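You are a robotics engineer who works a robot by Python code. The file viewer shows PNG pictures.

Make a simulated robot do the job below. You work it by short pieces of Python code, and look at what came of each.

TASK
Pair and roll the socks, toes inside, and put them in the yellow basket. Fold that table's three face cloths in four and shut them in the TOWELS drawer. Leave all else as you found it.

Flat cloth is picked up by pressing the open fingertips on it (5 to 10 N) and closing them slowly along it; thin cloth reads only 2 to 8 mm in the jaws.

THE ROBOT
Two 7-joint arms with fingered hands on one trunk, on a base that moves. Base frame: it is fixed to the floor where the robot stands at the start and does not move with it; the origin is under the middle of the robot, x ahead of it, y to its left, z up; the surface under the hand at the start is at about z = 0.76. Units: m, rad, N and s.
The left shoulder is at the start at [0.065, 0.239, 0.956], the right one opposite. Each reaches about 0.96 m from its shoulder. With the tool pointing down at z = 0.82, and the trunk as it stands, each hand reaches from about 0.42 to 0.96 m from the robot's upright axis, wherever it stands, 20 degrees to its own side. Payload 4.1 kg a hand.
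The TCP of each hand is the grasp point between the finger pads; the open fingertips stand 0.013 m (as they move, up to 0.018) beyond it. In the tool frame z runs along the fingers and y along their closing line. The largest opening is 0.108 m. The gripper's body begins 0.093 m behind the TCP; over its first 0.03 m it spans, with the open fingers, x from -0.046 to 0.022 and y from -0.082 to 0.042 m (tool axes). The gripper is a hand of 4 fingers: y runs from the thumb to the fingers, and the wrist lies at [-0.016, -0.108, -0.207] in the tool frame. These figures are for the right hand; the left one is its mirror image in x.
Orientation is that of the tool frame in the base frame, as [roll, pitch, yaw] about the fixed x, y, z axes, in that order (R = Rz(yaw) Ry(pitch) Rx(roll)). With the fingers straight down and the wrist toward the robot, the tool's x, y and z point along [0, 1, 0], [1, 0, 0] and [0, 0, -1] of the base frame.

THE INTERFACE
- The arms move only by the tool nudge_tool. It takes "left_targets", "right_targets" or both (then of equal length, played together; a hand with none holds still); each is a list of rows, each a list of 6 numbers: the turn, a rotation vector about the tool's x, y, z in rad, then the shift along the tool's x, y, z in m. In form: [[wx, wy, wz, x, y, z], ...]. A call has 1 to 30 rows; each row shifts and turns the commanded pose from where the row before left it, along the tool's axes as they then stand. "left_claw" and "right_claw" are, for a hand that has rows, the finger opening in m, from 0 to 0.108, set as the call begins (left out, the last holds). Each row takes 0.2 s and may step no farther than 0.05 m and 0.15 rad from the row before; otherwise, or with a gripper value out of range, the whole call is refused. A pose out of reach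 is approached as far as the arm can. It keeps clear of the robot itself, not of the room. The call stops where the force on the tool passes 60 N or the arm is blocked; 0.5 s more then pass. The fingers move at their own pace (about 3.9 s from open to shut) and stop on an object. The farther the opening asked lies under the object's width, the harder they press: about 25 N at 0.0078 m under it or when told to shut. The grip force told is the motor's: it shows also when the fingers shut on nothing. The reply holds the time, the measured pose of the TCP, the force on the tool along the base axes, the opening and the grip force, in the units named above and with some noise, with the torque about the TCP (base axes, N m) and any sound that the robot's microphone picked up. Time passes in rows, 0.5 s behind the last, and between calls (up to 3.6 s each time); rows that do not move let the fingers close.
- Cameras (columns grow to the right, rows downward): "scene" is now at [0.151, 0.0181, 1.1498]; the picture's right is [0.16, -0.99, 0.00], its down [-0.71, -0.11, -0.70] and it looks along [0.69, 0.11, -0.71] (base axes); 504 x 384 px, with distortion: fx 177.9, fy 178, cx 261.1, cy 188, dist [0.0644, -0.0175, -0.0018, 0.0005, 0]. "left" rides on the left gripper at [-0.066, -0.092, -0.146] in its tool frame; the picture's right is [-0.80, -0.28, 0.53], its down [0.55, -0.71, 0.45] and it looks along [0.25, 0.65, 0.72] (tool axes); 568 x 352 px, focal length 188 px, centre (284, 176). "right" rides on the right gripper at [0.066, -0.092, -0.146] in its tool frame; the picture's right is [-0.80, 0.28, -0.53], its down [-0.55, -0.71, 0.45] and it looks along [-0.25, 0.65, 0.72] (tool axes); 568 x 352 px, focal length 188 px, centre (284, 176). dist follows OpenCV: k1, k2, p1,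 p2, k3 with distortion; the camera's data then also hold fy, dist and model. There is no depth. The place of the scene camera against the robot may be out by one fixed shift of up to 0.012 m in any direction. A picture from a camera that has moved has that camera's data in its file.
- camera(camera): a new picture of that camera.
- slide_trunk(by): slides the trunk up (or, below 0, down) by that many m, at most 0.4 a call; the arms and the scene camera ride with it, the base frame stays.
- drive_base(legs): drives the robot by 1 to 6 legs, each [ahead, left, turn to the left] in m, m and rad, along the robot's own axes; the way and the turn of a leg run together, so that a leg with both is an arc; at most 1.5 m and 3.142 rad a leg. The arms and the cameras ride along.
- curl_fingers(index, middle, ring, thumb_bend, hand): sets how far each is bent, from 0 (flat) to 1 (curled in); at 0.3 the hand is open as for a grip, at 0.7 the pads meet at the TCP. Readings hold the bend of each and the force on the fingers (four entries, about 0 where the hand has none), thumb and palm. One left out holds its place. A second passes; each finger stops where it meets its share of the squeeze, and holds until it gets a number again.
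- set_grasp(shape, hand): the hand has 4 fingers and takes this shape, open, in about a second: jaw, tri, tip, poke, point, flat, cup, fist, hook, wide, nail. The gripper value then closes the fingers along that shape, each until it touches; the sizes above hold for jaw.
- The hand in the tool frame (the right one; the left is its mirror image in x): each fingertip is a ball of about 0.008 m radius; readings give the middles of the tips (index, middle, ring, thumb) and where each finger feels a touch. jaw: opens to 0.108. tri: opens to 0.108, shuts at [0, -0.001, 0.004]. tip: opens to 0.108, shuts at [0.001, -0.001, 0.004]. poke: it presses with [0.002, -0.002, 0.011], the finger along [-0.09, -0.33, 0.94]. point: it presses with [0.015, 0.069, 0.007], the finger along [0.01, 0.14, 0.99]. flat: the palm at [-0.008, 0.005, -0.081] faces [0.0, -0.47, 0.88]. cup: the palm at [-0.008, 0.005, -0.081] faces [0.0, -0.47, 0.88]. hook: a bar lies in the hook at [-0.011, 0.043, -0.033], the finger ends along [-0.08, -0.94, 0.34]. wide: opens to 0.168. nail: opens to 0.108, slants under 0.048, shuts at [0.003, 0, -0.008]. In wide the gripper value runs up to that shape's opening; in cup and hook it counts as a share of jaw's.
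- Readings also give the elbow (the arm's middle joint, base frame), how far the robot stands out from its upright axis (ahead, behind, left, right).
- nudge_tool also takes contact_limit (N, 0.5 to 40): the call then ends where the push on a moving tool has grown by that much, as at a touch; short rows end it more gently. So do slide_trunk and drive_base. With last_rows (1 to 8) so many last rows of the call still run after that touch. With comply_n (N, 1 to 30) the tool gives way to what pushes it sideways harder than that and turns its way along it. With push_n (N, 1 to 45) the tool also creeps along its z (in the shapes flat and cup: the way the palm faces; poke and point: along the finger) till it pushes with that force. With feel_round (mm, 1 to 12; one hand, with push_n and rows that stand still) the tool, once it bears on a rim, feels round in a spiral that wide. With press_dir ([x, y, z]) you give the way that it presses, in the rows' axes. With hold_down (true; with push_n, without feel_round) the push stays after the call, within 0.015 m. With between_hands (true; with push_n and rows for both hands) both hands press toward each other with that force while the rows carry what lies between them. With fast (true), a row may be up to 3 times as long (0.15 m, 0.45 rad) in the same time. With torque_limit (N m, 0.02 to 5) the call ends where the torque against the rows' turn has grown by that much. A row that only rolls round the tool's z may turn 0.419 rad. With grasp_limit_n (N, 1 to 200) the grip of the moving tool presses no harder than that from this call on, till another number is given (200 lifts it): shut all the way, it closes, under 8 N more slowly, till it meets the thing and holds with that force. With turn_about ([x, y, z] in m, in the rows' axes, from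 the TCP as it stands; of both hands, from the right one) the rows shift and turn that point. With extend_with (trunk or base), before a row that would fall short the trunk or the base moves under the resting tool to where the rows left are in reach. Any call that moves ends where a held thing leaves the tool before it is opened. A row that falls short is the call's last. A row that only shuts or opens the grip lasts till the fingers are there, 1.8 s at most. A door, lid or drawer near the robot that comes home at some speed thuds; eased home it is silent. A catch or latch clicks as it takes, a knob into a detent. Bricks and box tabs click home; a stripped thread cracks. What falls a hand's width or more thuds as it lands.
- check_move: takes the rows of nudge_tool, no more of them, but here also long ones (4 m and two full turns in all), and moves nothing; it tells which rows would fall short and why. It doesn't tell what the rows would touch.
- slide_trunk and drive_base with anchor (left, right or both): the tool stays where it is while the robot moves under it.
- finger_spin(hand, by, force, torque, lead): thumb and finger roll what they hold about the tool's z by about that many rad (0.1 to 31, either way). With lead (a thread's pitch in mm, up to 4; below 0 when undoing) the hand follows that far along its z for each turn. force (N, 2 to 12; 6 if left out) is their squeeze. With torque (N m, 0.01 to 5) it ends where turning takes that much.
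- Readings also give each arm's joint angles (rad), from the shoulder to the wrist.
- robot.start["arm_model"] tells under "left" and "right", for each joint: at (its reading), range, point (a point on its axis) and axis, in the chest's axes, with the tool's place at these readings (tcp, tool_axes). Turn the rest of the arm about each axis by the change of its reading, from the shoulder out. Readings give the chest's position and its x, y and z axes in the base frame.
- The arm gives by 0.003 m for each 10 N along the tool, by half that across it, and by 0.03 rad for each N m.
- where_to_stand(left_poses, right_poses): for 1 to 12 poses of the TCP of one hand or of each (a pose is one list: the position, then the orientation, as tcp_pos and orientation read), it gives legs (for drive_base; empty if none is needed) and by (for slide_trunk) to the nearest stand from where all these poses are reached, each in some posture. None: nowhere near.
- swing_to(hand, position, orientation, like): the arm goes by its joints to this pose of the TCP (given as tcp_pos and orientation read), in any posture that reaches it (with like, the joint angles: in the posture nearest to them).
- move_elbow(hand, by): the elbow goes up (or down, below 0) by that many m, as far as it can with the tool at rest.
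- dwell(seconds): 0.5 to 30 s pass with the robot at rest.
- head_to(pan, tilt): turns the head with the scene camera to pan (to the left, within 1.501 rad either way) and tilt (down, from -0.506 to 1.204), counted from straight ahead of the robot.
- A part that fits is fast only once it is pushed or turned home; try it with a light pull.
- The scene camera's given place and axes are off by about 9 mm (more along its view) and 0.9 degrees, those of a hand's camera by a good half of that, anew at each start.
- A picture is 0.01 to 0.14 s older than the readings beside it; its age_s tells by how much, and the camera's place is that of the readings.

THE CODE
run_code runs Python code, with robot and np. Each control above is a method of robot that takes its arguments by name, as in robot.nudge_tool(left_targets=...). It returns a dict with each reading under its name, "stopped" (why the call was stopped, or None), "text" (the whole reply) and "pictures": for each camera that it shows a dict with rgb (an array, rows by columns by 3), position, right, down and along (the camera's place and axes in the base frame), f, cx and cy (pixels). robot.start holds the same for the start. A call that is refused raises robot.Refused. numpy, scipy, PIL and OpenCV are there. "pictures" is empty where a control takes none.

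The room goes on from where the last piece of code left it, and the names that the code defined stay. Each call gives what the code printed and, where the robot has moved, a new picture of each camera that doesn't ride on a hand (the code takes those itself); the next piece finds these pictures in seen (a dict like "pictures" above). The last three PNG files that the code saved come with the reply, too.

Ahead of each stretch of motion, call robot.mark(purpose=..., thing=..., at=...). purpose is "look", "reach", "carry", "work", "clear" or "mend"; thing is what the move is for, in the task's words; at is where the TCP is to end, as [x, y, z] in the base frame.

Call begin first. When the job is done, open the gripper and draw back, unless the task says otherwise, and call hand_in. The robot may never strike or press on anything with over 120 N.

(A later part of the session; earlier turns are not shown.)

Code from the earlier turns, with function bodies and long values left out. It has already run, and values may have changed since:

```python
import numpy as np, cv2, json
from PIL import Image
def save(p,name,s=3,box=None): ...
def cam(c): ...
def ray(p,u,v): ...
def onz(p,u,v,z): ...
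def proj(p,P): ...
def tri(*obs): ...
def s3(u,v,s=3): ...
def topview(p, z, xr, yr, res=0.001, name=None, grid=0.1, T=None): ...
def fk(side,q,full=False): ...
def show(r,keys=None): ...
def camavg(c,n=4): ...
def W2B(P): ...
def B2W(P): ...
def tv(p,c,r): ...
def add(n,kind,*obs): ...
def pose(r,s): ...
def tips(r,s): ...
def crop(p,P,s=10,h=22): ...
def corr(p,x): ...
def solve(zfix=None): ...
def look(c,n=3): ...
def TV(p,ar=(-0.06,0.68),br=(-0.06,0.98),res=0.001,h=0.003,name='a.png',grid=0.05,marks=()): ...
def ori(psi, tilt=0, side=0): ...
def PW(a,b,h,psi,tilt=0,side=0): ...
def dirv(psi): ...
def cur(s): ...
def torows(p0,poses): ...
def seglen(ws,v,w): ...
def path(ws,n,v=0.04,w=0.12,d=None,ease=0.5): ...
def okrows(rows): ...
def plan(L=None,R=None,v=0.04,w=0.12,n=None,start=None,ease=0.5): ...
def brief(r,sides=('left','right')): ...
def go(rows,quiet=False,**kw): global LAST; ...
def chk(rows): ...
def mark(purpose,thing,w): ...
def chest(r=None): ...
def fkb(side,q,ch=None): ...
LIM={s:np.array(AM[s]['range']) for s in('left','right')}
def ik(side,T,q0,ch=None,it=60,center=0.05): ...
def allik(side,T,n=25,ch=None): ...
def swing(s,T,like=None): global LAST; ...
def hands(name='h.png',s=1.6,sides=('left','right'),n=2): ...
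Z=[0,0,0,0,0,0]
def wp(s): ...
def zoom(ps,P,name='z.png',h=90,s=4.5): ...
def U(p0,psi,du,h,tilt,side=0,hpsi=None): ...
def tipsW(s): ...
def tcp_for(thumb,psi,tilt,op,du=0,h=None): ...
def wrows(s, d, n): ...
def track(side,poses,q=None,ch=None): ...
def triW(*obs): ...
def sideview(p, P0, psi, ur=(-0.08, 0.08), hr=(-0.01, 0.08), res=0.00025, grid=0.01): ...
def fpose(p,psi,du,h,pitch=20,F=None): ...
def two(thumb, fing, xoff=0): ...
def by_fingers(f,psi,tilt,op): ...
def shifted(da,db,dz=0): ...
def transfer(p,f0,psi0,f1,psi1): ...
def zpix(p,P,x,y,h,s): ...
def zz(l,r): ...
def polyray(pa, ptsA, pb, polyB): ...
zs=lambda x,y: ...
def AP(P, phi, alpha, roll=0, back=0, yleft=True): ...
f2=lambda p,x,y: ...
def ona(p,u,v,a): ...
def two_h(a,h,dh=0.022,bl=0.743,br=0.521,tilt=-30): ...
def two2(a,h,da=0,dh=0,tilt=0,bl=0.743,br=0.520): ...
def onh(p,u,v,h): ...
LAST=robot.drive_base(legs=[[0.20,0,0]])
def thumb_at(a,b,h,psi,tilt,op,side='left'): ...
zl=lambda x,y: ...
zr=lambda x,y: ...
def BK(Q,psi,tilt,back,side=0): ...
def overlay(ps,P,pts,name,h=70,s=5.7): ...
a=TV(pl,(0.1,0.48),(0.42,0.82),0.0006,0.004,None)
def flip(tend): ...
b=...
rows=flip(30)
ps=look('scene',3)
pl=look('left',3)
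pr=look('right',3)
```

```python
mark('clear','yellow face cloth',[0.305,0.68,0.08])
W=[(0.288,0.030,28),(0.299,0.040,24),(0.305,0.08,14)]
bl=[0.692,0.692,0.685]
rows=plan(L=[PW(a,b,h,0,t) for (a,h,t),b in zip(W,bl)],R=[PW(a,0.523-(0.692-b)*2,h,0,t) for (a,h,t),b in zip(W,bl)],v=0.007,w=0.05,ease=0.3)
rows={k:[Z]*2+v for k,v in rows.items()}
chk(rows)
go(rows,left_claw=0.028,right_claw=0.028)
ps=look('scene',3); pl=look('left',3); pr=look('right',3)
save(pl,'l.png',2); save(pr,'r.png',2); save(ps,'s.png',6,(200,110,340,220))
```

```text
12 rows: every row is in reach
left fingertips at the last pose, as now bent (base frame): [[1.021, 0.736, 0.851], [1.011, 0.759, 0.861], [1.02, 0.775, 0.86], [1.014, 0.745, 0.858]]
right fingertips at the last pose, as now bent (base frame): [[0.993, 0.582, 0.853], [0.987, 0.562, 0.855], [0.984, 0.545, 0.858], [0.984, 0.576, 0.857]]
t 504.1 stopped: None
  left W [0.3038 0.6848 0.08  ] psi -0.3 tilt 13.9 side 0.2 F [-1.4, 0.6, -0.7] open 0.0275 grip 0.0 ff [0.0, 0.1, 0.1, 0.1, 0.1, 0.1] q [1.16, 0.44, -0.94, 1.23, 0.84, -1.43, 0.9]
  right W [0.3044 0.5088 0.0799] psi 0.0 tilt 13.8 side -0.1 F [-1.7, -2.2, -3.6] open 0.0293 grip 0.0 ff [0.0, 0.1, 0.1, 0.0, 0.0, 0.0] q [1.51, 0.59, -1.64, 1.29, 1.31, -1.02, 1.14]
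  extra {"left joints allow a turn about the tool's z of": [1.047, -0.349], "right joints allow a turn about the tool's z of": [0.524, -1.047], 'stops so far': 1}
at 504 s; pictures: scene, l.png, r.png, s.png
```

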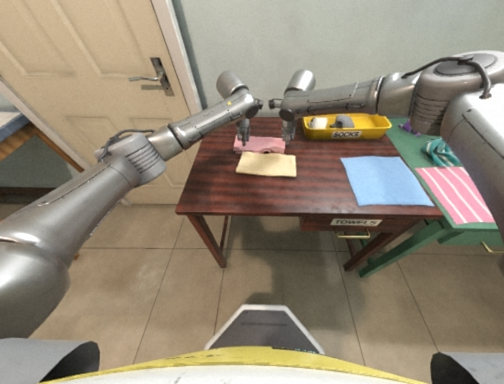

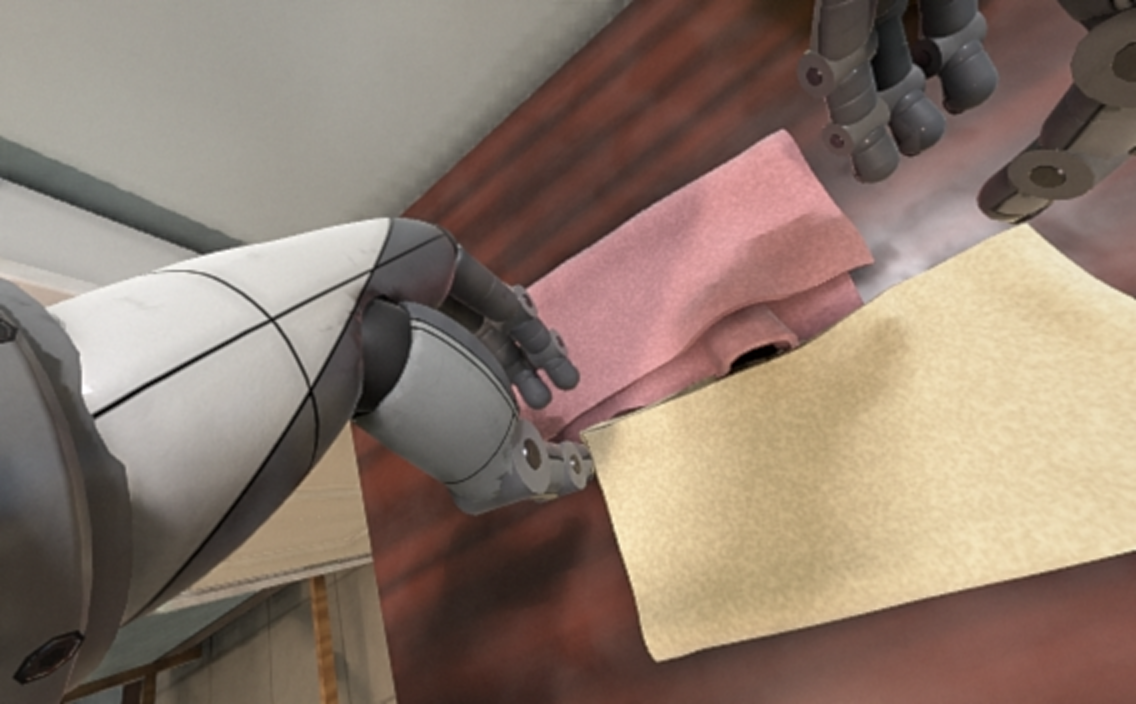

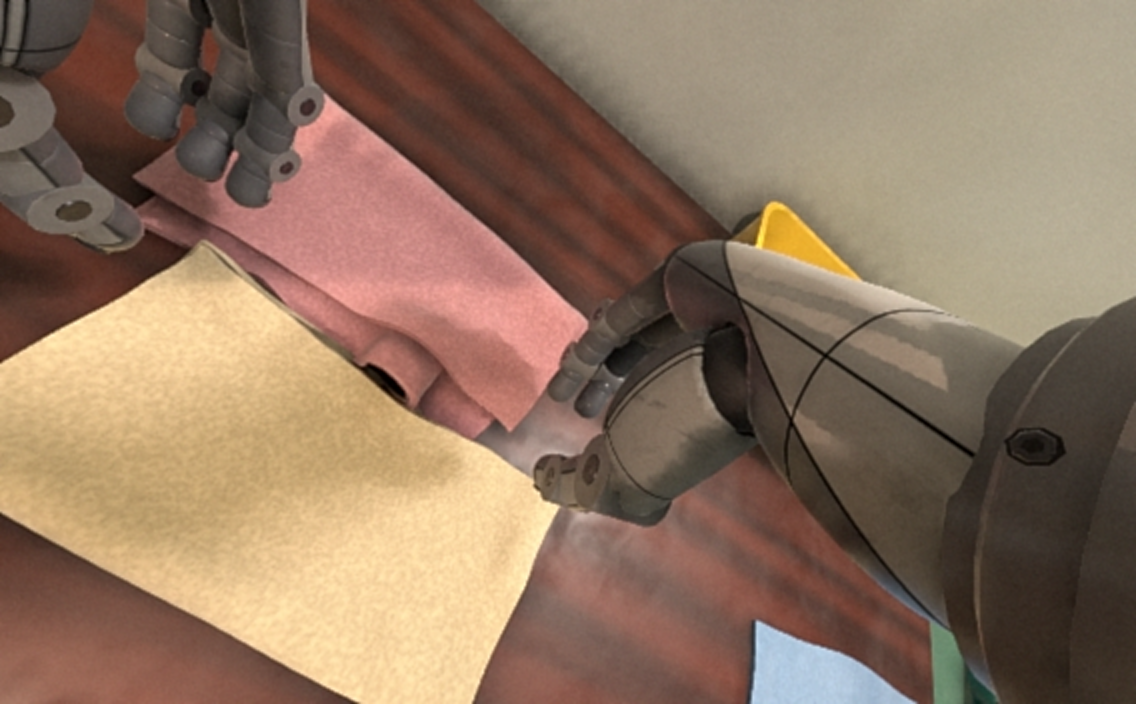

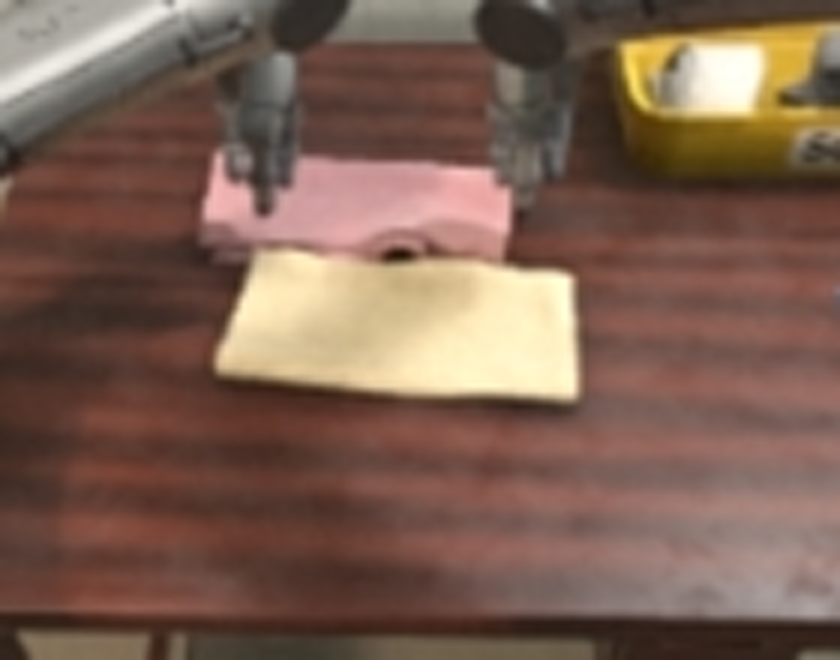

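```python
print('Yl top',triW(f2(pl,582,430),f2(pr,204,242)))
print('Yr top',onh(*f2(pl,1026,223),0.008))
print('pink near R top',triW(f2(pl,874,262),f2(pr,510,432)))
print('pink far R',triW(f2(pl,781,129),f2(pr,588,322)))
print('arch top',triW(f2(pl,772,341),f2(pr,385,366)))
ims=[TV(p,(0.12,0.46),(0.43,0.79),0.0007,0.012,None) for p in (pl,pr,ps)]
Image.fromarray(np.hstack(ims)).save('a.png')
c,A=chest(); print(B2W(c))
print('left drag'); track('left',[PW(0.29,0.625,0.02,10,-1),PW(0.26,0.58,0.02,-35,-1),PW(0.2,0.54,0.02,-75,-1),PW(0.13,0.52,0.02,-80,-1)])
print('right'); track('right',[PW(0.2,0.45,0.15,0,-10),PW(0.05,0.5,0.12,0,-35),PW(-0.03,0.58,0.03,0,-50),PW(-0.015,0.584,0.0,0,-55),PW(0.0,0.584,0.05,0,-45),PW(0.07,0.584,0.11,0,-20),PW(0.15,0.584,0.09,0,10),PW(0.2,0.584,0.04,0,30)])
print(LIM)
```

```text
Yl top (array([0.311 , 0.6981, 0.0191]), [0.0013, 0.0013])
Yr top [0.2874 0.4621 0.008 ]
pink near R top (array([ 0.3113,  0.5107, -0.0032]), [0.0008, 0.0008])
pink far R (array([0.3984, 0.5051, 0.0276]), [0.0004, 0.0004])
arch top (array([0.2885, 0.5906, 0.0704]), [0.0017, 0.0017])
[-0.47452564  0.59754395  0.3769    ]
left drag
   [0.29  0.625 0.02 ] [ 1.08  0.37 -1.17  1.33  0.48 -1.33  1.39] err 0.000 elbow [-0.04  0.88  0.23]
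   [0.26 0.58 0.02] [ 1.1   0.48 -1.21  1.44  0.8  -0.92  0.68] err 0.000 elbow [-0.04  0.92  0.24]
   [0.2  0.54 0.02] [ 1.14  0.48 -1.18  1.45  1.36 -0.87 -0.22] err 0.000 elbow [-0.04  0.91  0.26]
   [0.13 0.52 0.02] [ 1.08  0.51 -1.18  1.68  1.24 -0.91 -0.1 ] err 0.000 elbow [-0.05  0.93  0.24]
right
   [0.2  0.45 0.15] [ 1.24  0.98 -1.4   2.07  0.54 -1.28  1.58] err 0.000 elbow [-0.09  0.13  0.36]
   [0.05 0.5  0.12] [ 0.31  0.43 -0.95  2.32 -0.61 -1.51  1.02] err 0.000 elbow [-0.27  0.23  0.04]
   [-0.03  0.58  0.03] [-0.06  0.26 -1.08  1.98 -1.36 -1.1   1.38] err 0.000 elbow [-0.42  0.28 -0.  ]
   [-0.015  0.584  0.   ] [-0.03  0.28 -1.07  1.82 -1.51 -1.08  1.6 ] err 0.000 elbow [-0.4   0.28  0.  ]
   [-0.     0.584  0.05 ] [-0.02  0.18 -1.01  2.03 -1.17 -1.11  1.16] err 0.000 elbow [-0.4   0.32 -0.01]
   [0.07  0.584 0.11 ] [ 0.34 -0.04 -0.76  2.12 -0.53 -1.65  0.66] err 0.000 elbow [-0.26  0.4   0.02]
   [0.15  0.584 0.09 ] [ 0.93  0.38 -0.88  1.83  0.57 -1.8   1.21] err 0.000 elbow [-0.07  0.29  0.18]
   [0.2   0.584 0.04 ] [ 1.34  0.45 -1.36  1.34  1.31 -1.36  1.17] err 0.000 elbow [-0.01  0.31  0.32]
{'left': array([[-1.15192,  2.96706],
       [-0.40143,  2.56563],
       [-2.56563,  2.56563],
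       [ 0.03491,  2.51327],
       [-2.86234,  2.86234],
       [-2.00713,  2.00713],
       [-3.00197,  3.00197]]), 'right': array([[-1.15192,  2.96706],
       [-0.40143,  2.56563],
       [-2.56563,  2.56563],
       [ 0.03491,  2.51327],
       [-2.86234,  2.86234],
       [-2.00713,  2.00713],
       [-3.00197,  3.00197]])}
at 504 s; pictures: a.png
```

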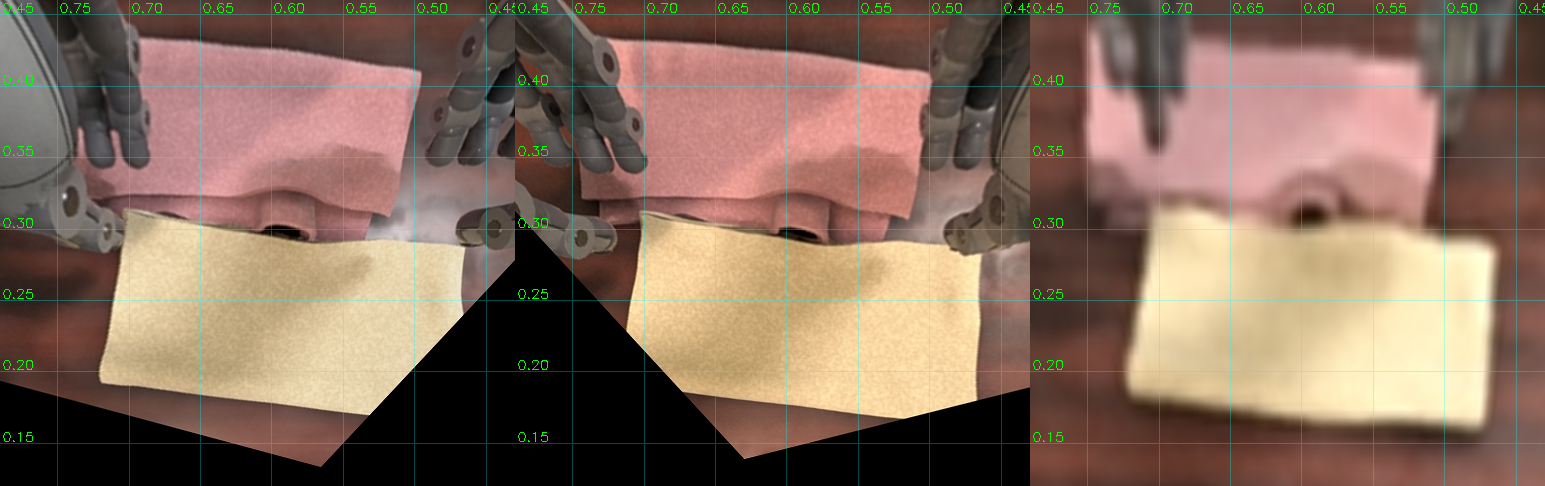

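```python
Lw=[PW(0.302,0.665,0.075,2,8),PW(0.298,0.64,0.06,4,2),PW(0.296,0.63,0.042,5,-1),PW(0.296,0.63,0.026,5,-1)]
Rw=[PW(0.22,0.44,0.11,0,-5),PW(0.09,0.45,0.11,0,-25),PW(-0.01,0.50,0.08,0,-42),PW(-0.06,0.56,0.04,0,-52)]
rows=plan(L=Lw,R=Rw,v=0.032,w=0.11); chk(rows)
# long-row check of the later motions
def longrows(s,poses,p0=None):
    return torows(p0 or cur(s),poses)
r=robot.check_move(left_targets=longrows('left',[Lw[-1],PW(0.27,0.59,0.018,-30,-1),PW(0.21,0.545,0.018,-70,-1),PW(0.13,0.52,0.018,-80,-1)])); print(r['text'])
r=robot.check_move(right_targets=longrows('right',Rw+[PW(-0.015,0.584,0.0,0,-55),PW(0.0,0.584,0.05,0,-45),PW(0.07,0.584,0.11,0,-20),PW(0.15,0.584,0.09,0,10),PW(0.2,0.584,0.04,0,30)])); print(r['text'])
```

```text
14 rows: every row is in reach
left fingertips at the last pose, as now bent (base frame): [[1.021, 0.683, 0.801], [1.023, 0.702, 0.801], [1.024, 0.72, 0.806], [0.978, 0.697, 0.802]]
right fingertips at the last pose, as now bent (base frame): [[0.654, 0.689, 0.834], [0.651, 0.671, 0.835], [0.645, 0.654, 0.837], [0.625, 0.684, 0.801]]
every row is in reach
left fingertips at the last pose, as now bent (base frame): [[0.81, 0.59, 0.793], [0.828, 0.59, 0.793], [0.847, 0.59, 0.798], [0.819, 0.634, 0.794]]
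right hand would fall short: row 9 (row 9: the arm would meet the other arm; short by 0.022 m and 0.105 rad; the last pose is in reach with the trunk moved by 0.05 m; with extend_with the robot looks for a place from which the rows are in reach)
right fingertips at the last pose, as now bent (base frame): [[0.914, 0.67, 0.805], [0.912, 0.652, 0.805], [0.911, 0.634, 0.808], [0.877, 0.667, 0.828]]
at 504 s; pictures: scene
```

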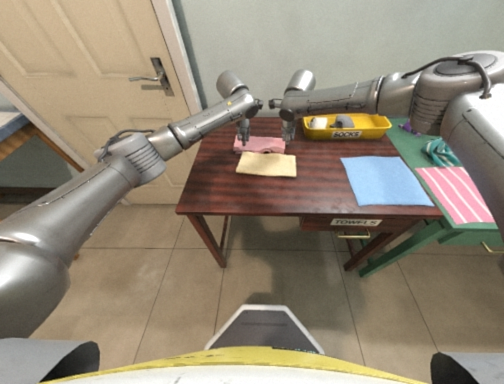

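```python
Lw[-1]=PW(0.296,0.63,0.037,5,-1); Lw[-2]=PW(0.296,0.632,0.05,5,0)
rows=plan(L=Lw,R=Rw,v=0.03,w=0.11)
mark('reach','yellow and pink face cloths',[0.296,0.63,0.02])
go(rows,left_claw=0.108,right_claw=0.05)
print(tipsW('left')); print(tipsW('right')); print({k:(B2W(v).round(3)) for k,v in LAST.items() if 'elbow' in k})
ps=look('scene',3); pl=look('left',3); pr=look('right',3)
save(pl,'l.png',2); save(pr,'r.png',2)
```

```text
t 508.2 stopped: None
  left W [0.2971 0.6295 0.0379] psi 5.0 tilt -0.7 side -0.2 F [0.2, -1.0, 0.7] open 0.1058 grip 0.0 ff [0.0, 0.1, 0.0, 0.0, 0.1, 0.1] q [1.04, 0.36, -1.04, 1.34, 0.46, -1.33, 1.21]
  right W [-0.0598  0.5599  0.0408] psi -0.1 tilt -51.6 side 0.3 F [-0.4, -1.9, 0.5] open 0.0493 grip 0.0 ff [0.0, 0.0, 0.1, 0.0, 0.0, 0.1] q [0.58, 0.48, -1.79, 2.09, -1.08, -1.92, 1.7]
  extra {"left joints allow a turn about the tool's z of": [1.571, -1.222], "right joints allow a turn about the tool's z of": [1.571, -2.967], 'stops so far': 1}
[[0.35647146 0.62509757 0.03446802]
 [0.35731567 0.64524858 0.03474073]
 [0.35589753 0.6633032  0.03788868]
 [0.23585211 0.63141667 0.03451145]]
[[-0.03637832  0.56798766  0.06412344]
 [-0.03692982  0.54988488  0.06482707]
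 [-0.03964116  0.53128189  0.06634613]
 [-0.07797171  0.55712074  0.01241967]]
{'left_elbow': array([-0.052,  0.883,  0.215]), 'right_elbow': array([-0.195,  0.226,  0.084])}
at 508 s; pictures: scene, l.png, r.png
```

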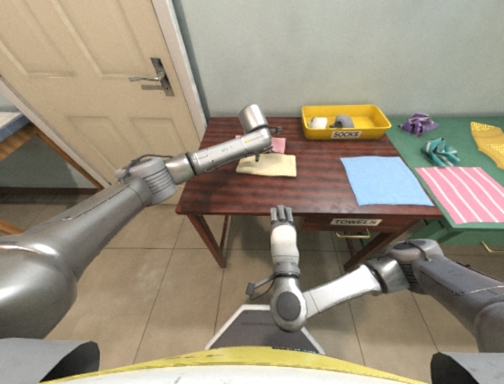

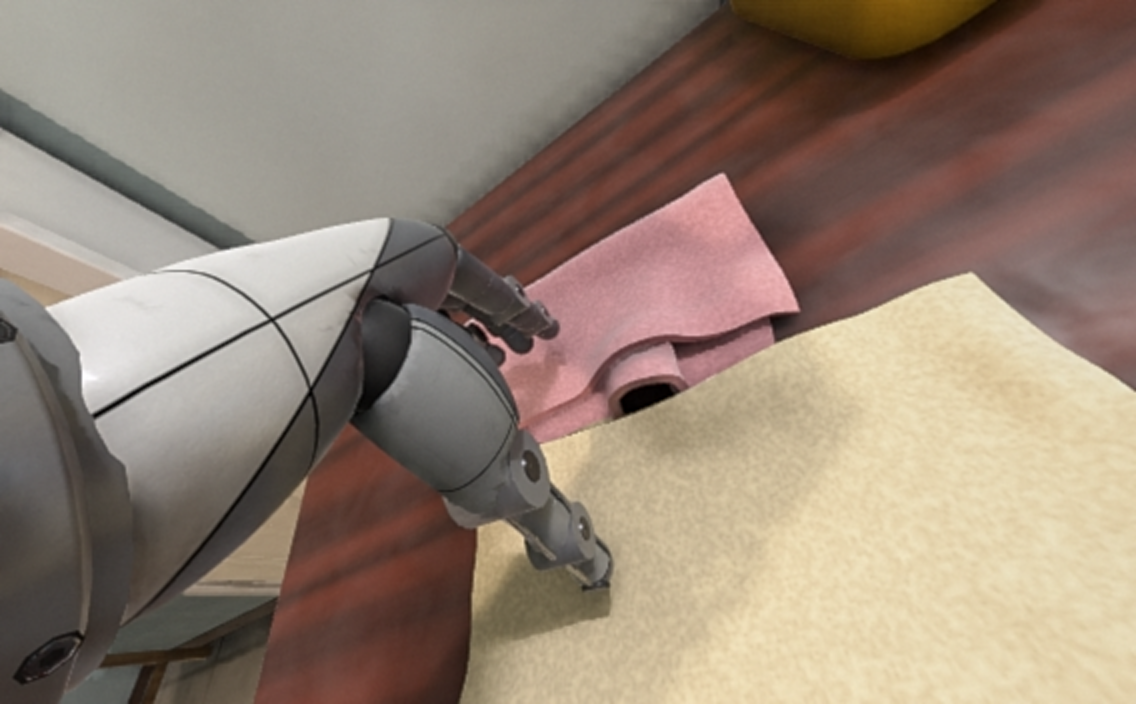

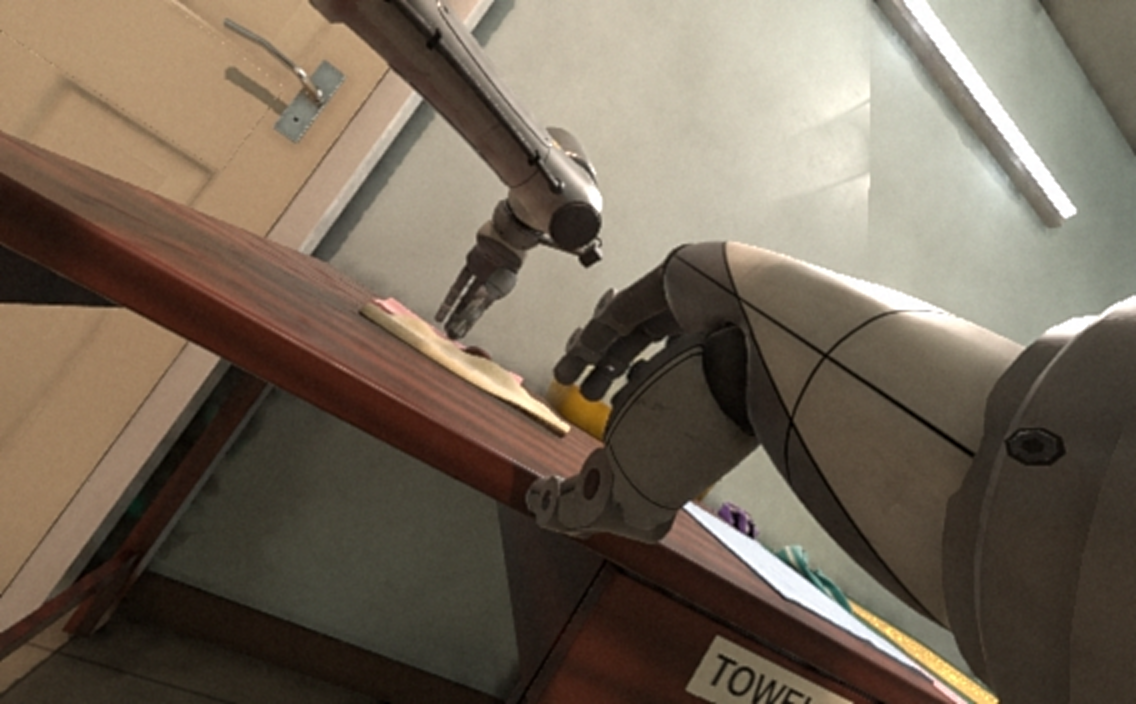

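```python
mark('reach','yellow and pink face cloths',[0.296,0.63,0.018])
go(plan(L=[PW(0.296,0.63,0.0205,5,-0.7)],n=3),quiet=True)
go({'left_targets':[Z]*4},push_n=5)
print(tipsW('left'))
print([ (k,v) for k,v in LAST.items() if 'touch' in k])
```

```text
t 510.1 stopped: None
  left W [0.2957 0.6302 0.018 ] psi 5.0 tilt -0.9 side -0.2 F [0.2, -1.0, 3.6] open 0.1056 grip 0.1 ff [0.0, 0.0, 0.1, 0.0, 0.1, 0.1] q [1.02, 0.35, -1.05, 1.31, 0.43, -1.3, 1.22]
  extra {'left_mean force': [0.09, -1.39, 2.44], 'right_mean force': [-0.38, -1.94, 0.55], "left joints allow a turn about the tool's z of": [1.571, -1.047], 'stops so far': 1}
[[0.35785619 0.62692279 0.01468711]
 [0.35587887 0.64602426 0.01502478]
 [0.35445116 0.66407804 0.01817319]
 [0.23441667 0.63219136 0.01442888]]
[]
at 510 s; pictures: scene
```

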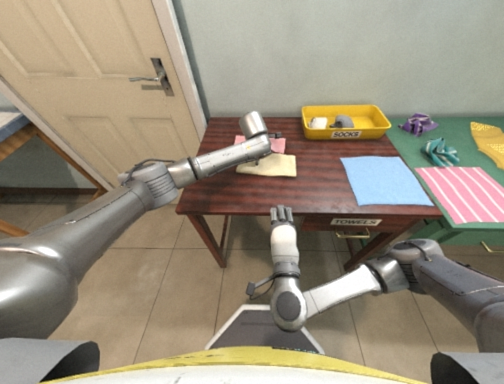

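```python
h=0.018
rows=plan(L=[PW(0.275,0.60,h,-25,-0.8),PW(0.24,0.56,h,-58,-0.8),PW(0.195,0.533,h,-78,-0.8),PW(0.140,0.527,h,-80,-0.8)],v=0.011,w=0.07)
chk(rows)
mark('work','yellow and pink face cloths',[0.14,0.527,h])
go(rows,push_n=5)
print(tipsW('left'))
ps=look('scene',3); pl=look('left',3); pr=look('right',3)
save(pl,'l.png',2); save(pr,'r.png',2); save(ps,'s.png',6,(210,130,350,240))
```

```text
26 rows: every row is in reach
left fingertips at the last pose, as now bent (base frame): [[0.82, 0.556, 0.791], [0.839, 0.556, 0.791], [0.857, 0.556, 0.794], [0.835, 0.679, 0.792]]
t 515.8 stopped: None
  left W [0.1411 0.5266 0.0184] psi -79.6 tilt -0.8 side 0.0 F [1.7, -0.7, 5.3] open 0.1015 grip 0.1 ff [0.0, 0.1, 0.0, 0.1, 0.0, 0.0] q [1.07, 0.5, -1.15, 1.64, 1.25, -0.94, -0.14]
  extra {"left joints allow a turn about the tool's z of": [1.571, -2.094], 'stops so far': 1}
[[0.14219579 0.47212297 0.01303047]
 [0.16254707 0.46817184 0.01533356]
 [0.18037644 0.47129398 0.01853599]
 [0.13784836 0.58524993 0.01560776]]
at 517 s; pictures: scene, l.png, r.png, s.png
```

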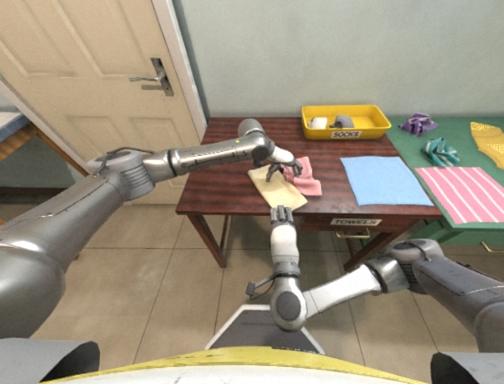

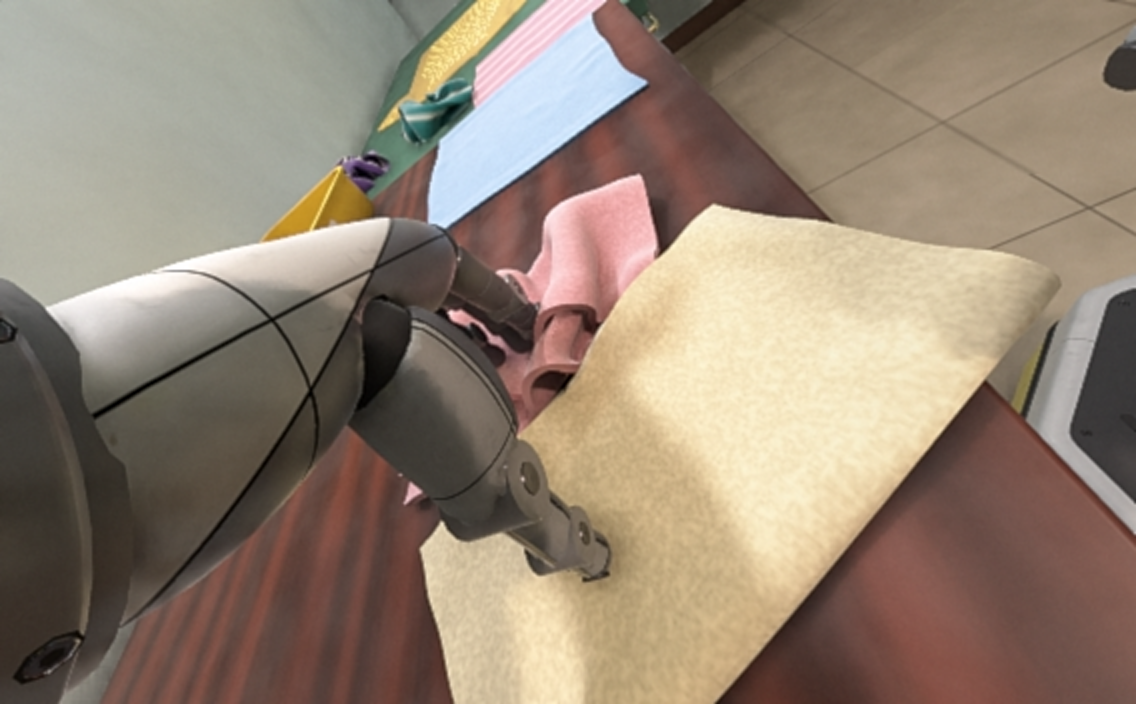

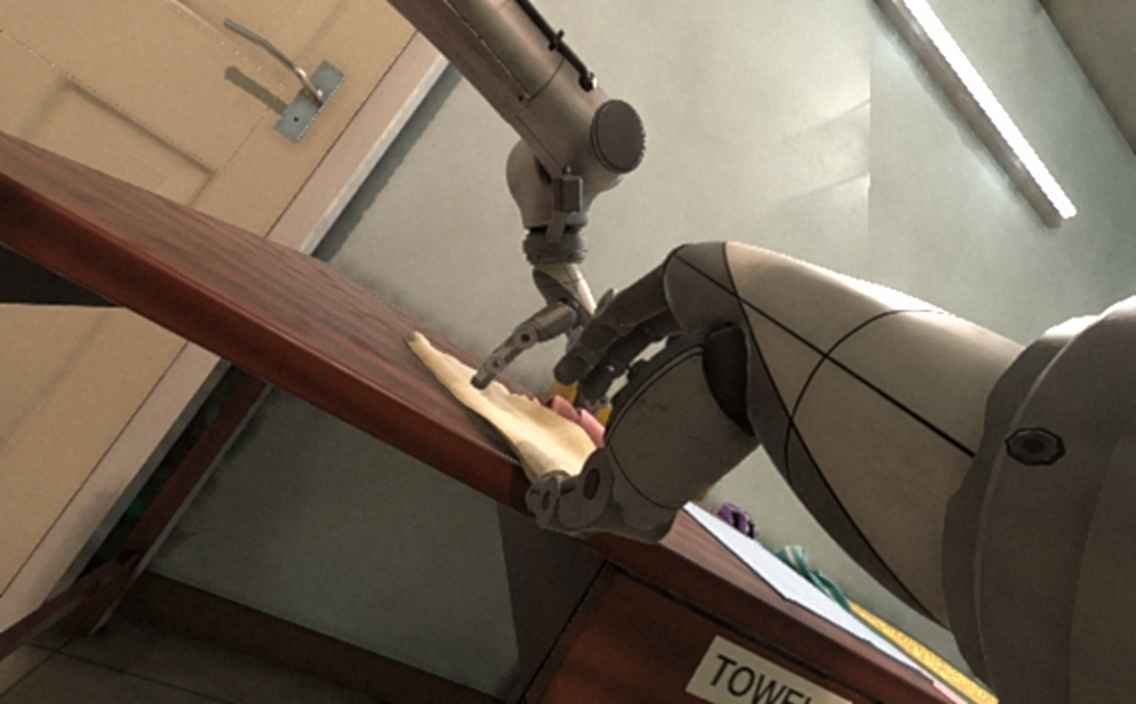

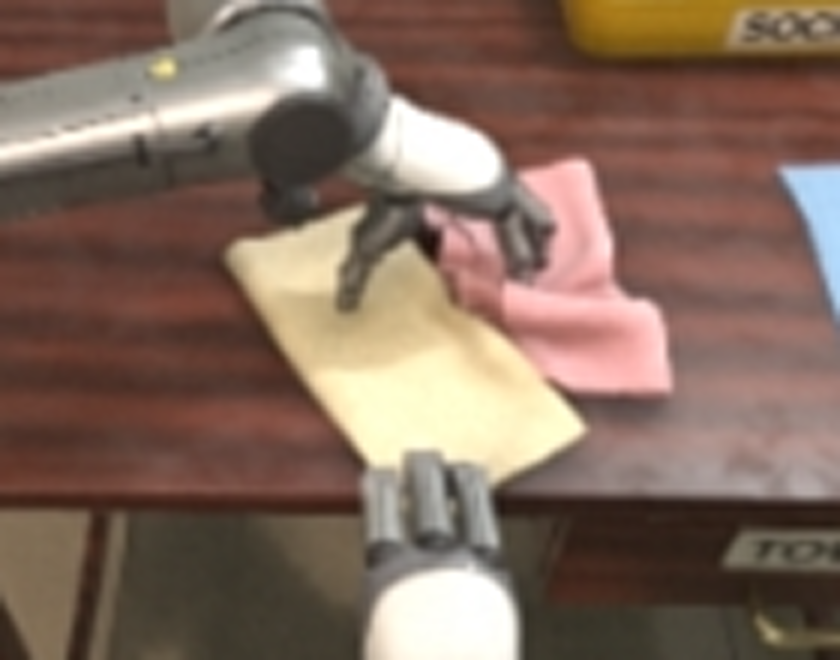

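```python
ps=look('scene',6)
ims=[TV(p,(-0.06,0.34),(0.33,0.73),0.0006,0.01,None) for p in (pl,ps)]
Image.fromarray(np.hstack(ims)).save('a.png')
zoom([pl],[0.12,0.47,0.015],'z.png',h=75,s=6)
for n,(x,y) in dict(Yr=(715,205),Yfoldr=(1060,282),Yl=(420,548),pinkfarR=(639,175),pinknearL=(403,504)).items(): print(n,onh(*f2(pl,x,y),0.008))
print('table edge',[onh(*f2(pl,x,y),0.001) for x,y in [(830,220),(990,382),(1130,530),(680,65)]])
```

```text
Yr [0.0363 0.4355 0.008 ]
Yfoldr [-0.0288  0.542   0.008 ]
Yl [0.2413 0.5578 0.008 ]
pinkfarR [0.0637 0.3726 0.008 ]
pinknearL [0.2597 0.5305 0.008 ]
table edge [array([2.000e-04, 4.743e-01, 1.000e-03]), array([-0.0008,  0.5613,  0.001 ]), array([-4.000e-04,  6.035e-01,  1.000e-03]), array([0.0012, 0.2621, 0.001 ])]
at 519 s; pictures: a.png, z.png
```

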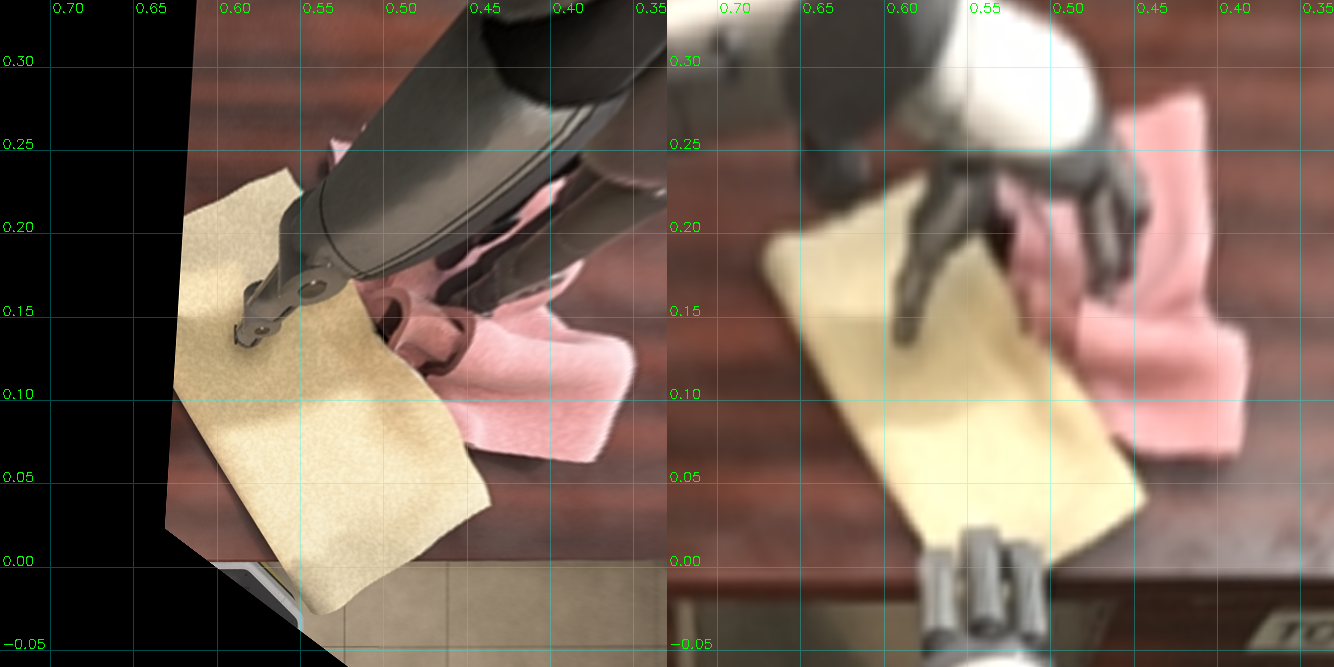

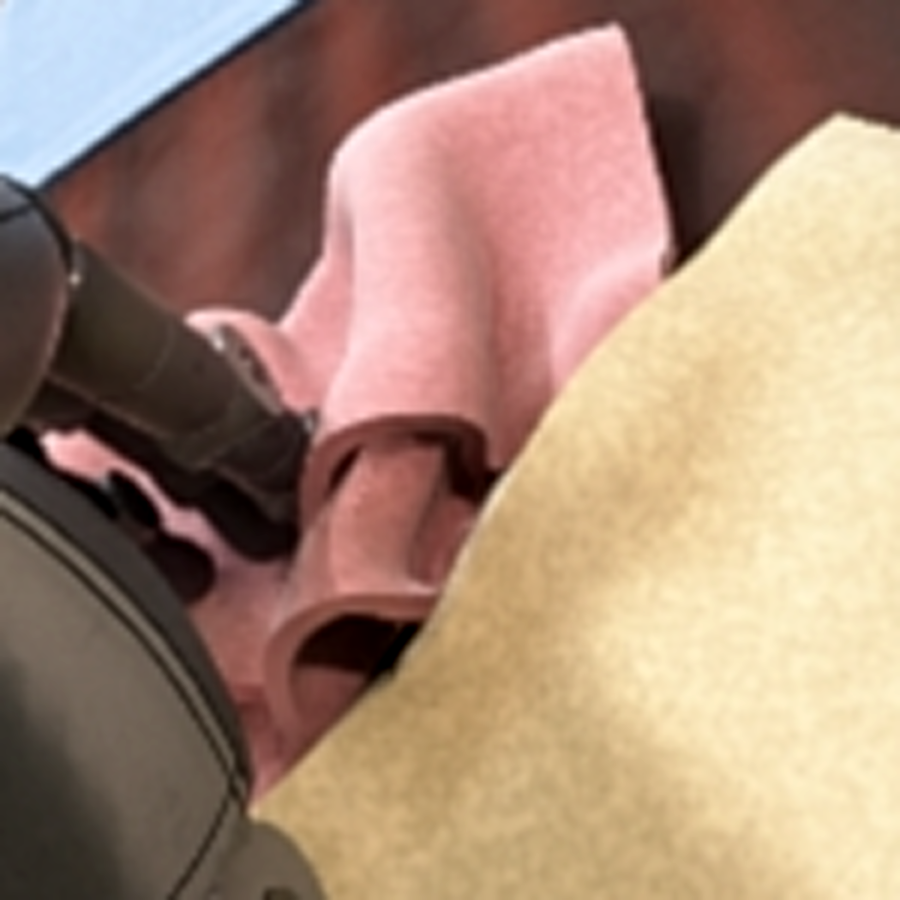

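```python
def finger_at(a,b,h,psi,tilt,op):
    R=ori(psi,tilt); return (W2B([a,b,h])-R@np.array([0,op/2+0.008,0.004]),R)
op=0.075
A1=[finger_at(0.005,0.52,0.06,14,-44,op),finger_at(0.038,0.513,0.04,25,-37,op),finger_at(0.042,0.513,0.0135,27,-35,op)]
rows=plan(R=A1,v=0.014,w=0.07); chk(rows)
piv=np.array([0.138,0.585]); rel=np.array([0.042,0.513])-piv
def rotcw(v,d): t=np.radians(d); return np.array([v[0]*np.cos(t)+v[1]*np.sin(t),-v[0]*np.sin(t)+v[1]*np.cos(t)])
A2=[finger_at(*(piv+rotcw(rel,d)),0.0135,27-d*27/32,-35,op) for d in (11,22,32)]
r=robot.check_move(right_targets=longrows('right',A1+A2)); print(r['text'])
for T in A1+A2: print(B2W(T[0]).round(3),'thumb',B2W(T[0]+T[1]@np.array([-0.004,-op/2-0.008,0.003])).round(3),'cam',B2W(T[0]+T[1]@np.array([0.066,-0.092,-0.146])).round(3))
print('left cam',B2W(pl['position']).round(3))
```

```text
10 rows: every row is in reach
right fingertips at the last pose, as now bent (base frame): [[0.717, 0.625, 0.786], [0.723, 0.608, 0.786], [0.726, 0.59, 0.79], [0.669, 0.598, 0.749]]
every row is in reach
right fingertips at the last pose, as now bent (base frame): [[0.707, 0.695, 0.786], [0.704, 0.677, 0.786], [0.699, 0.66, 0.789], [0.652, 0.693, 0.749]]
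[-0.029  0.511  0.031] thumb [-0.058  0.5   -0.002] cam [-0.208  0.535  0.072]
[0.003 0.497 0.016] thumb [-0.027  0.478 -0.014] cam [-0.171  0.488  0.077]
[ 0.007  0.495 -0.009] thumb [-0.023  0.475 -0.038] cam [-0.165  0.482  0.058]
[-0.008  0.521 -0.009] thumb [-0.04   0.506 -0.038] cam [-0.179  0.535  0.058]
[-0.017  0.548 -0.009] thumb [-0.052  0.539 -0.038] cam [-0.184  0.59   0.058]
[-0.021  0.575 -0.009] thumb [-0.057  0.571 -0.038] cam [-0.18   0.641  0.058]
left cam [0.063 0.607 0.156]
at 521 s; pictures: scene
```

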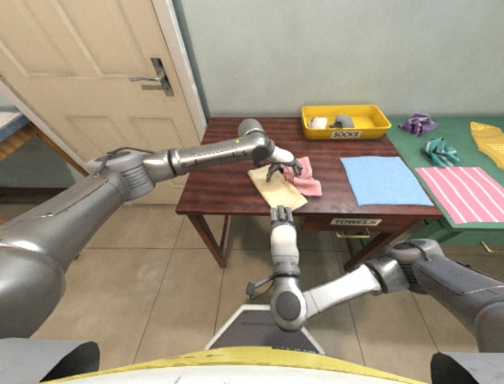

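```python
mark('mend','yellow face cloth',B2W(A2[-1][0]))
go(rows,right_claw=op)
print(tipsW('right'))
if not LAST['stopped']:
    go(plan(R=A2,v=0.009,w=0.06))
    print(tipsW('right'))
ps=look('scene',4); pl=look('left',3); pr=look('right',3)
save(pl,'l.png',2); save(pr,'r.png',2)
ims=[TV(p,(-0.06,0.34),(0.33,0.73),0.0006,0.01,None) for p in (pl,ps)]
Image.fromarray(np.hstack(ims)).save('a.png')
```

```text
t 523.5 stopped: None
  right W [ 0.0069  0.4943 -0.0082] psi 27.1 tilt -35.2 side -0.4 F [-0.2, -0.1, 0.7] open 0.0751 grip 0.1 ff [0.0, 0.0, 0.0, 0.0, 0.0, 0.0] q [0.73, 1.0, -1.74, 2.13, -0.87, -1.04, 1.96]
  extra {"right joints allow a turn about the tool's z of": [2.094, -2.618], 'stops so far': 1}
[[ 0.03857718  0.51942359  0.01496796]
 [ 0.04596932  0.50219134  0.01395522]
 [ 0.05333132  0.48689576  0.01830796]
 [-0.02173766  0.47308757 -0.03589611]]
t 526.1 stopped: None
  right W [-0.0218  0.5758 -0.008 ] psi -0.3 tilt -34.9 side 0.2 F [-1.1, -0.8, -0.3] open 0.0751 grip 0.1 ff [0.0, 0.0, 0.0, 0.1, 0.0, 0.0] q [0.57, 0.48, -1.64, 2.08, -0.73, -1.77, 1.7]
  extra {"right joints allow a turn about the tool's z of": [1.222, -2.793], 'stops so far': 1}
[[ 0.017892    0.58470767  0.01507673]
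 [ 0.01780489  0.56521269  0.01343711]
 [ 0.01617735  0.54760641  0.01803928]
 [-0.05770065  0.57112617 -0.03697473]]
at 527 s; pictures: scene, l.png, r.png, a.png
```

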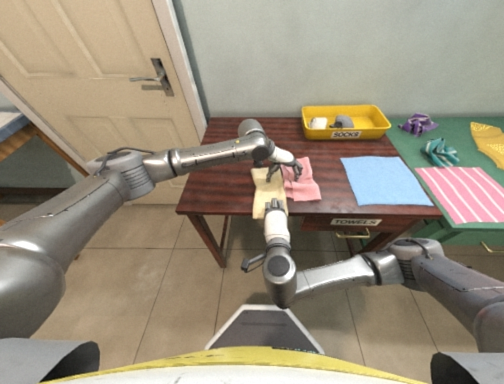

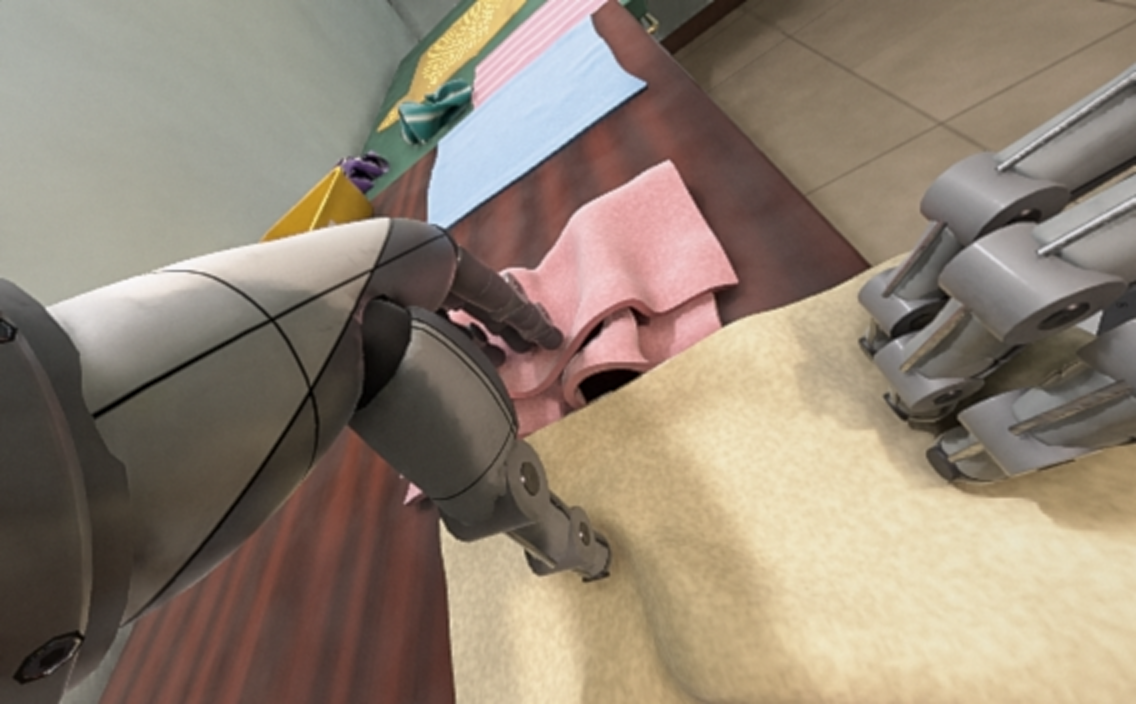

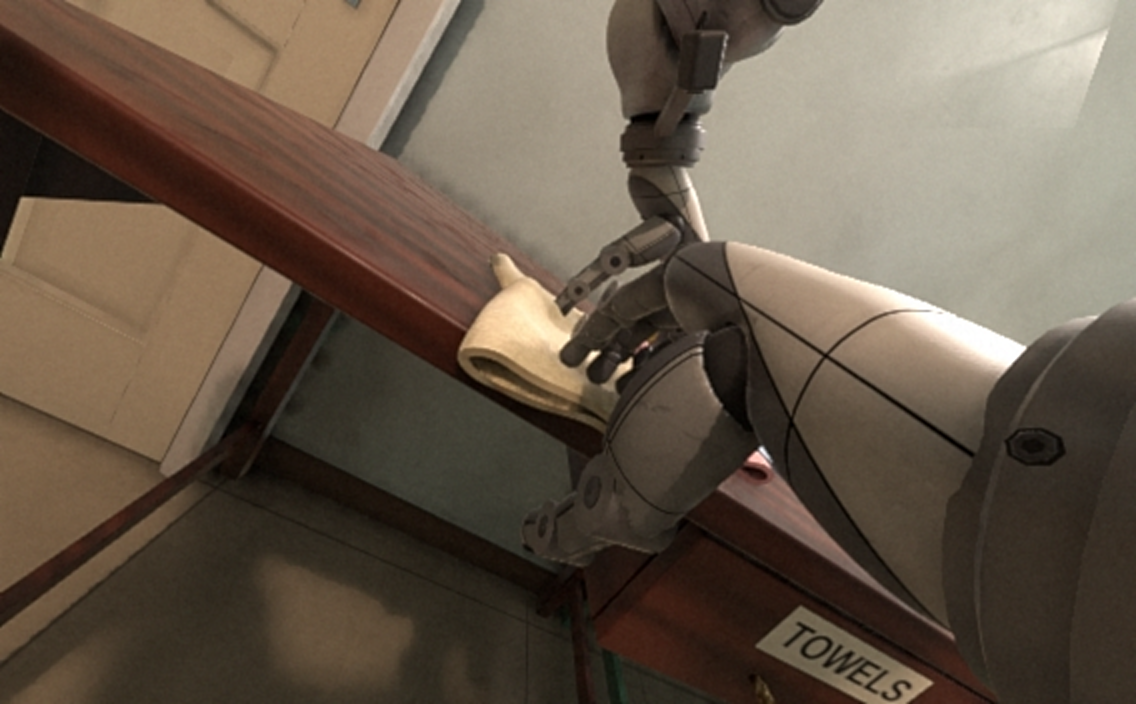

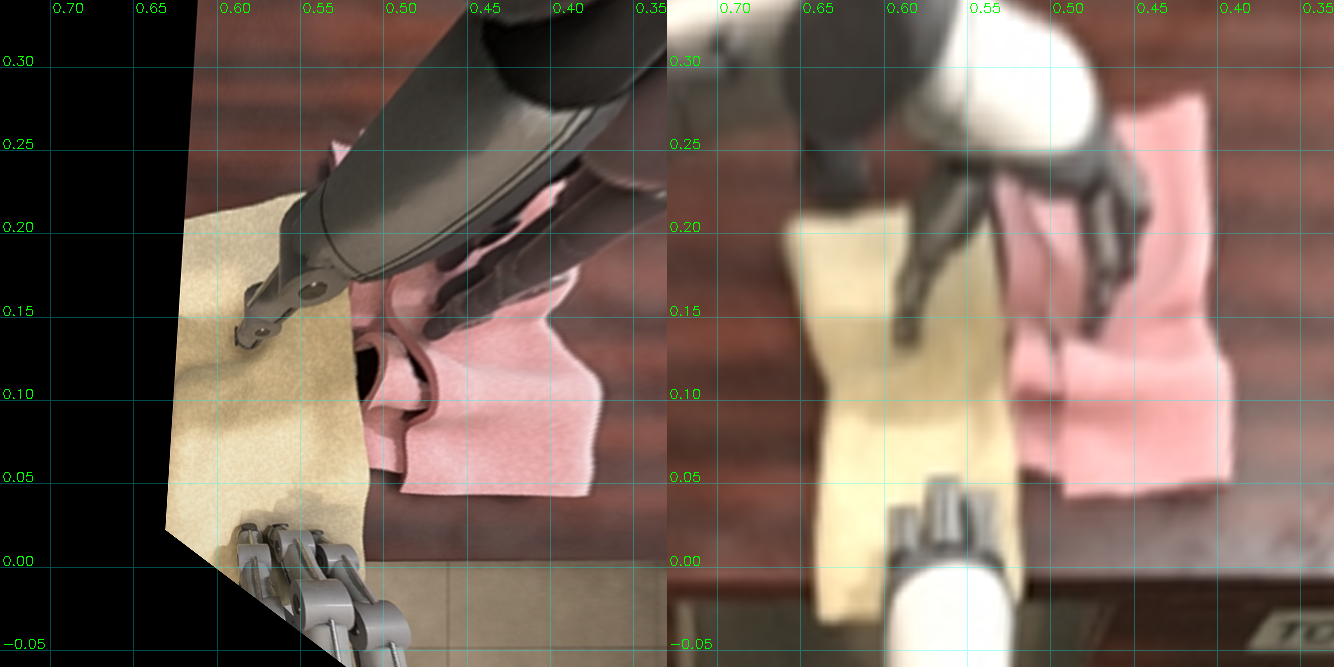

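```python
for a in (-0.022,-0.03):
    print(a,[ona(*f2(pr,x,y),a) for x,y in [(460,360),(490,350),(490,385),(530,378),(530,400),(570,400),(570,417),(603,428)]])
print(triW(f2(pr,460,360),(ps,)+tuple(proj(ps,W2B([-0.032,0.641,0.01]))[0])))
zoom([pr,ps],[-0.02,0.59,0.0],'z.png',h=60,s=6)
print(tipsW('left'))
```

```text
-0.022 [array([-0.022,  0.634, -0.006]), array([-0.022,  0.626,  0.005]), array([-0.022,  0.617, -0.009]), array([-0.022,  0.604,  0.004]), array([-0.022,  0.598, -0.005]), array([-0.022,  0.583,  0.005]), array([-0.022,  0.578, -0.002]), array([-0.022,  0.561,  0.002])]
-0.03 [array([-0.03 ,  0.634, -0.003]), array([-0.03 ,  0.627,  0.008]), array([-0.03 ,  0.618, -0.005]), array([-0.03 ,  0.606,  0.007]), array([-0.03 ,  0.6  , -0.002]), array([-0.03 ,  0.586,  0.008]), array([-0.03 ,  0.581,  0.001]), array([-0.03 ,  0.565,  0.005])]
(array([-0.0247,  0.6381, -0.0044]), [0.0041, 0.0041])
[[0.14229949 0.47421384 0.01341241]
 [0.16160148 0.46758642 0.01521257]
 [0.17944334 0.47067404 0.01837879]
 [0.13713753 0.58471377 0.01549296]]
at 527 s; pictures: z.png
```

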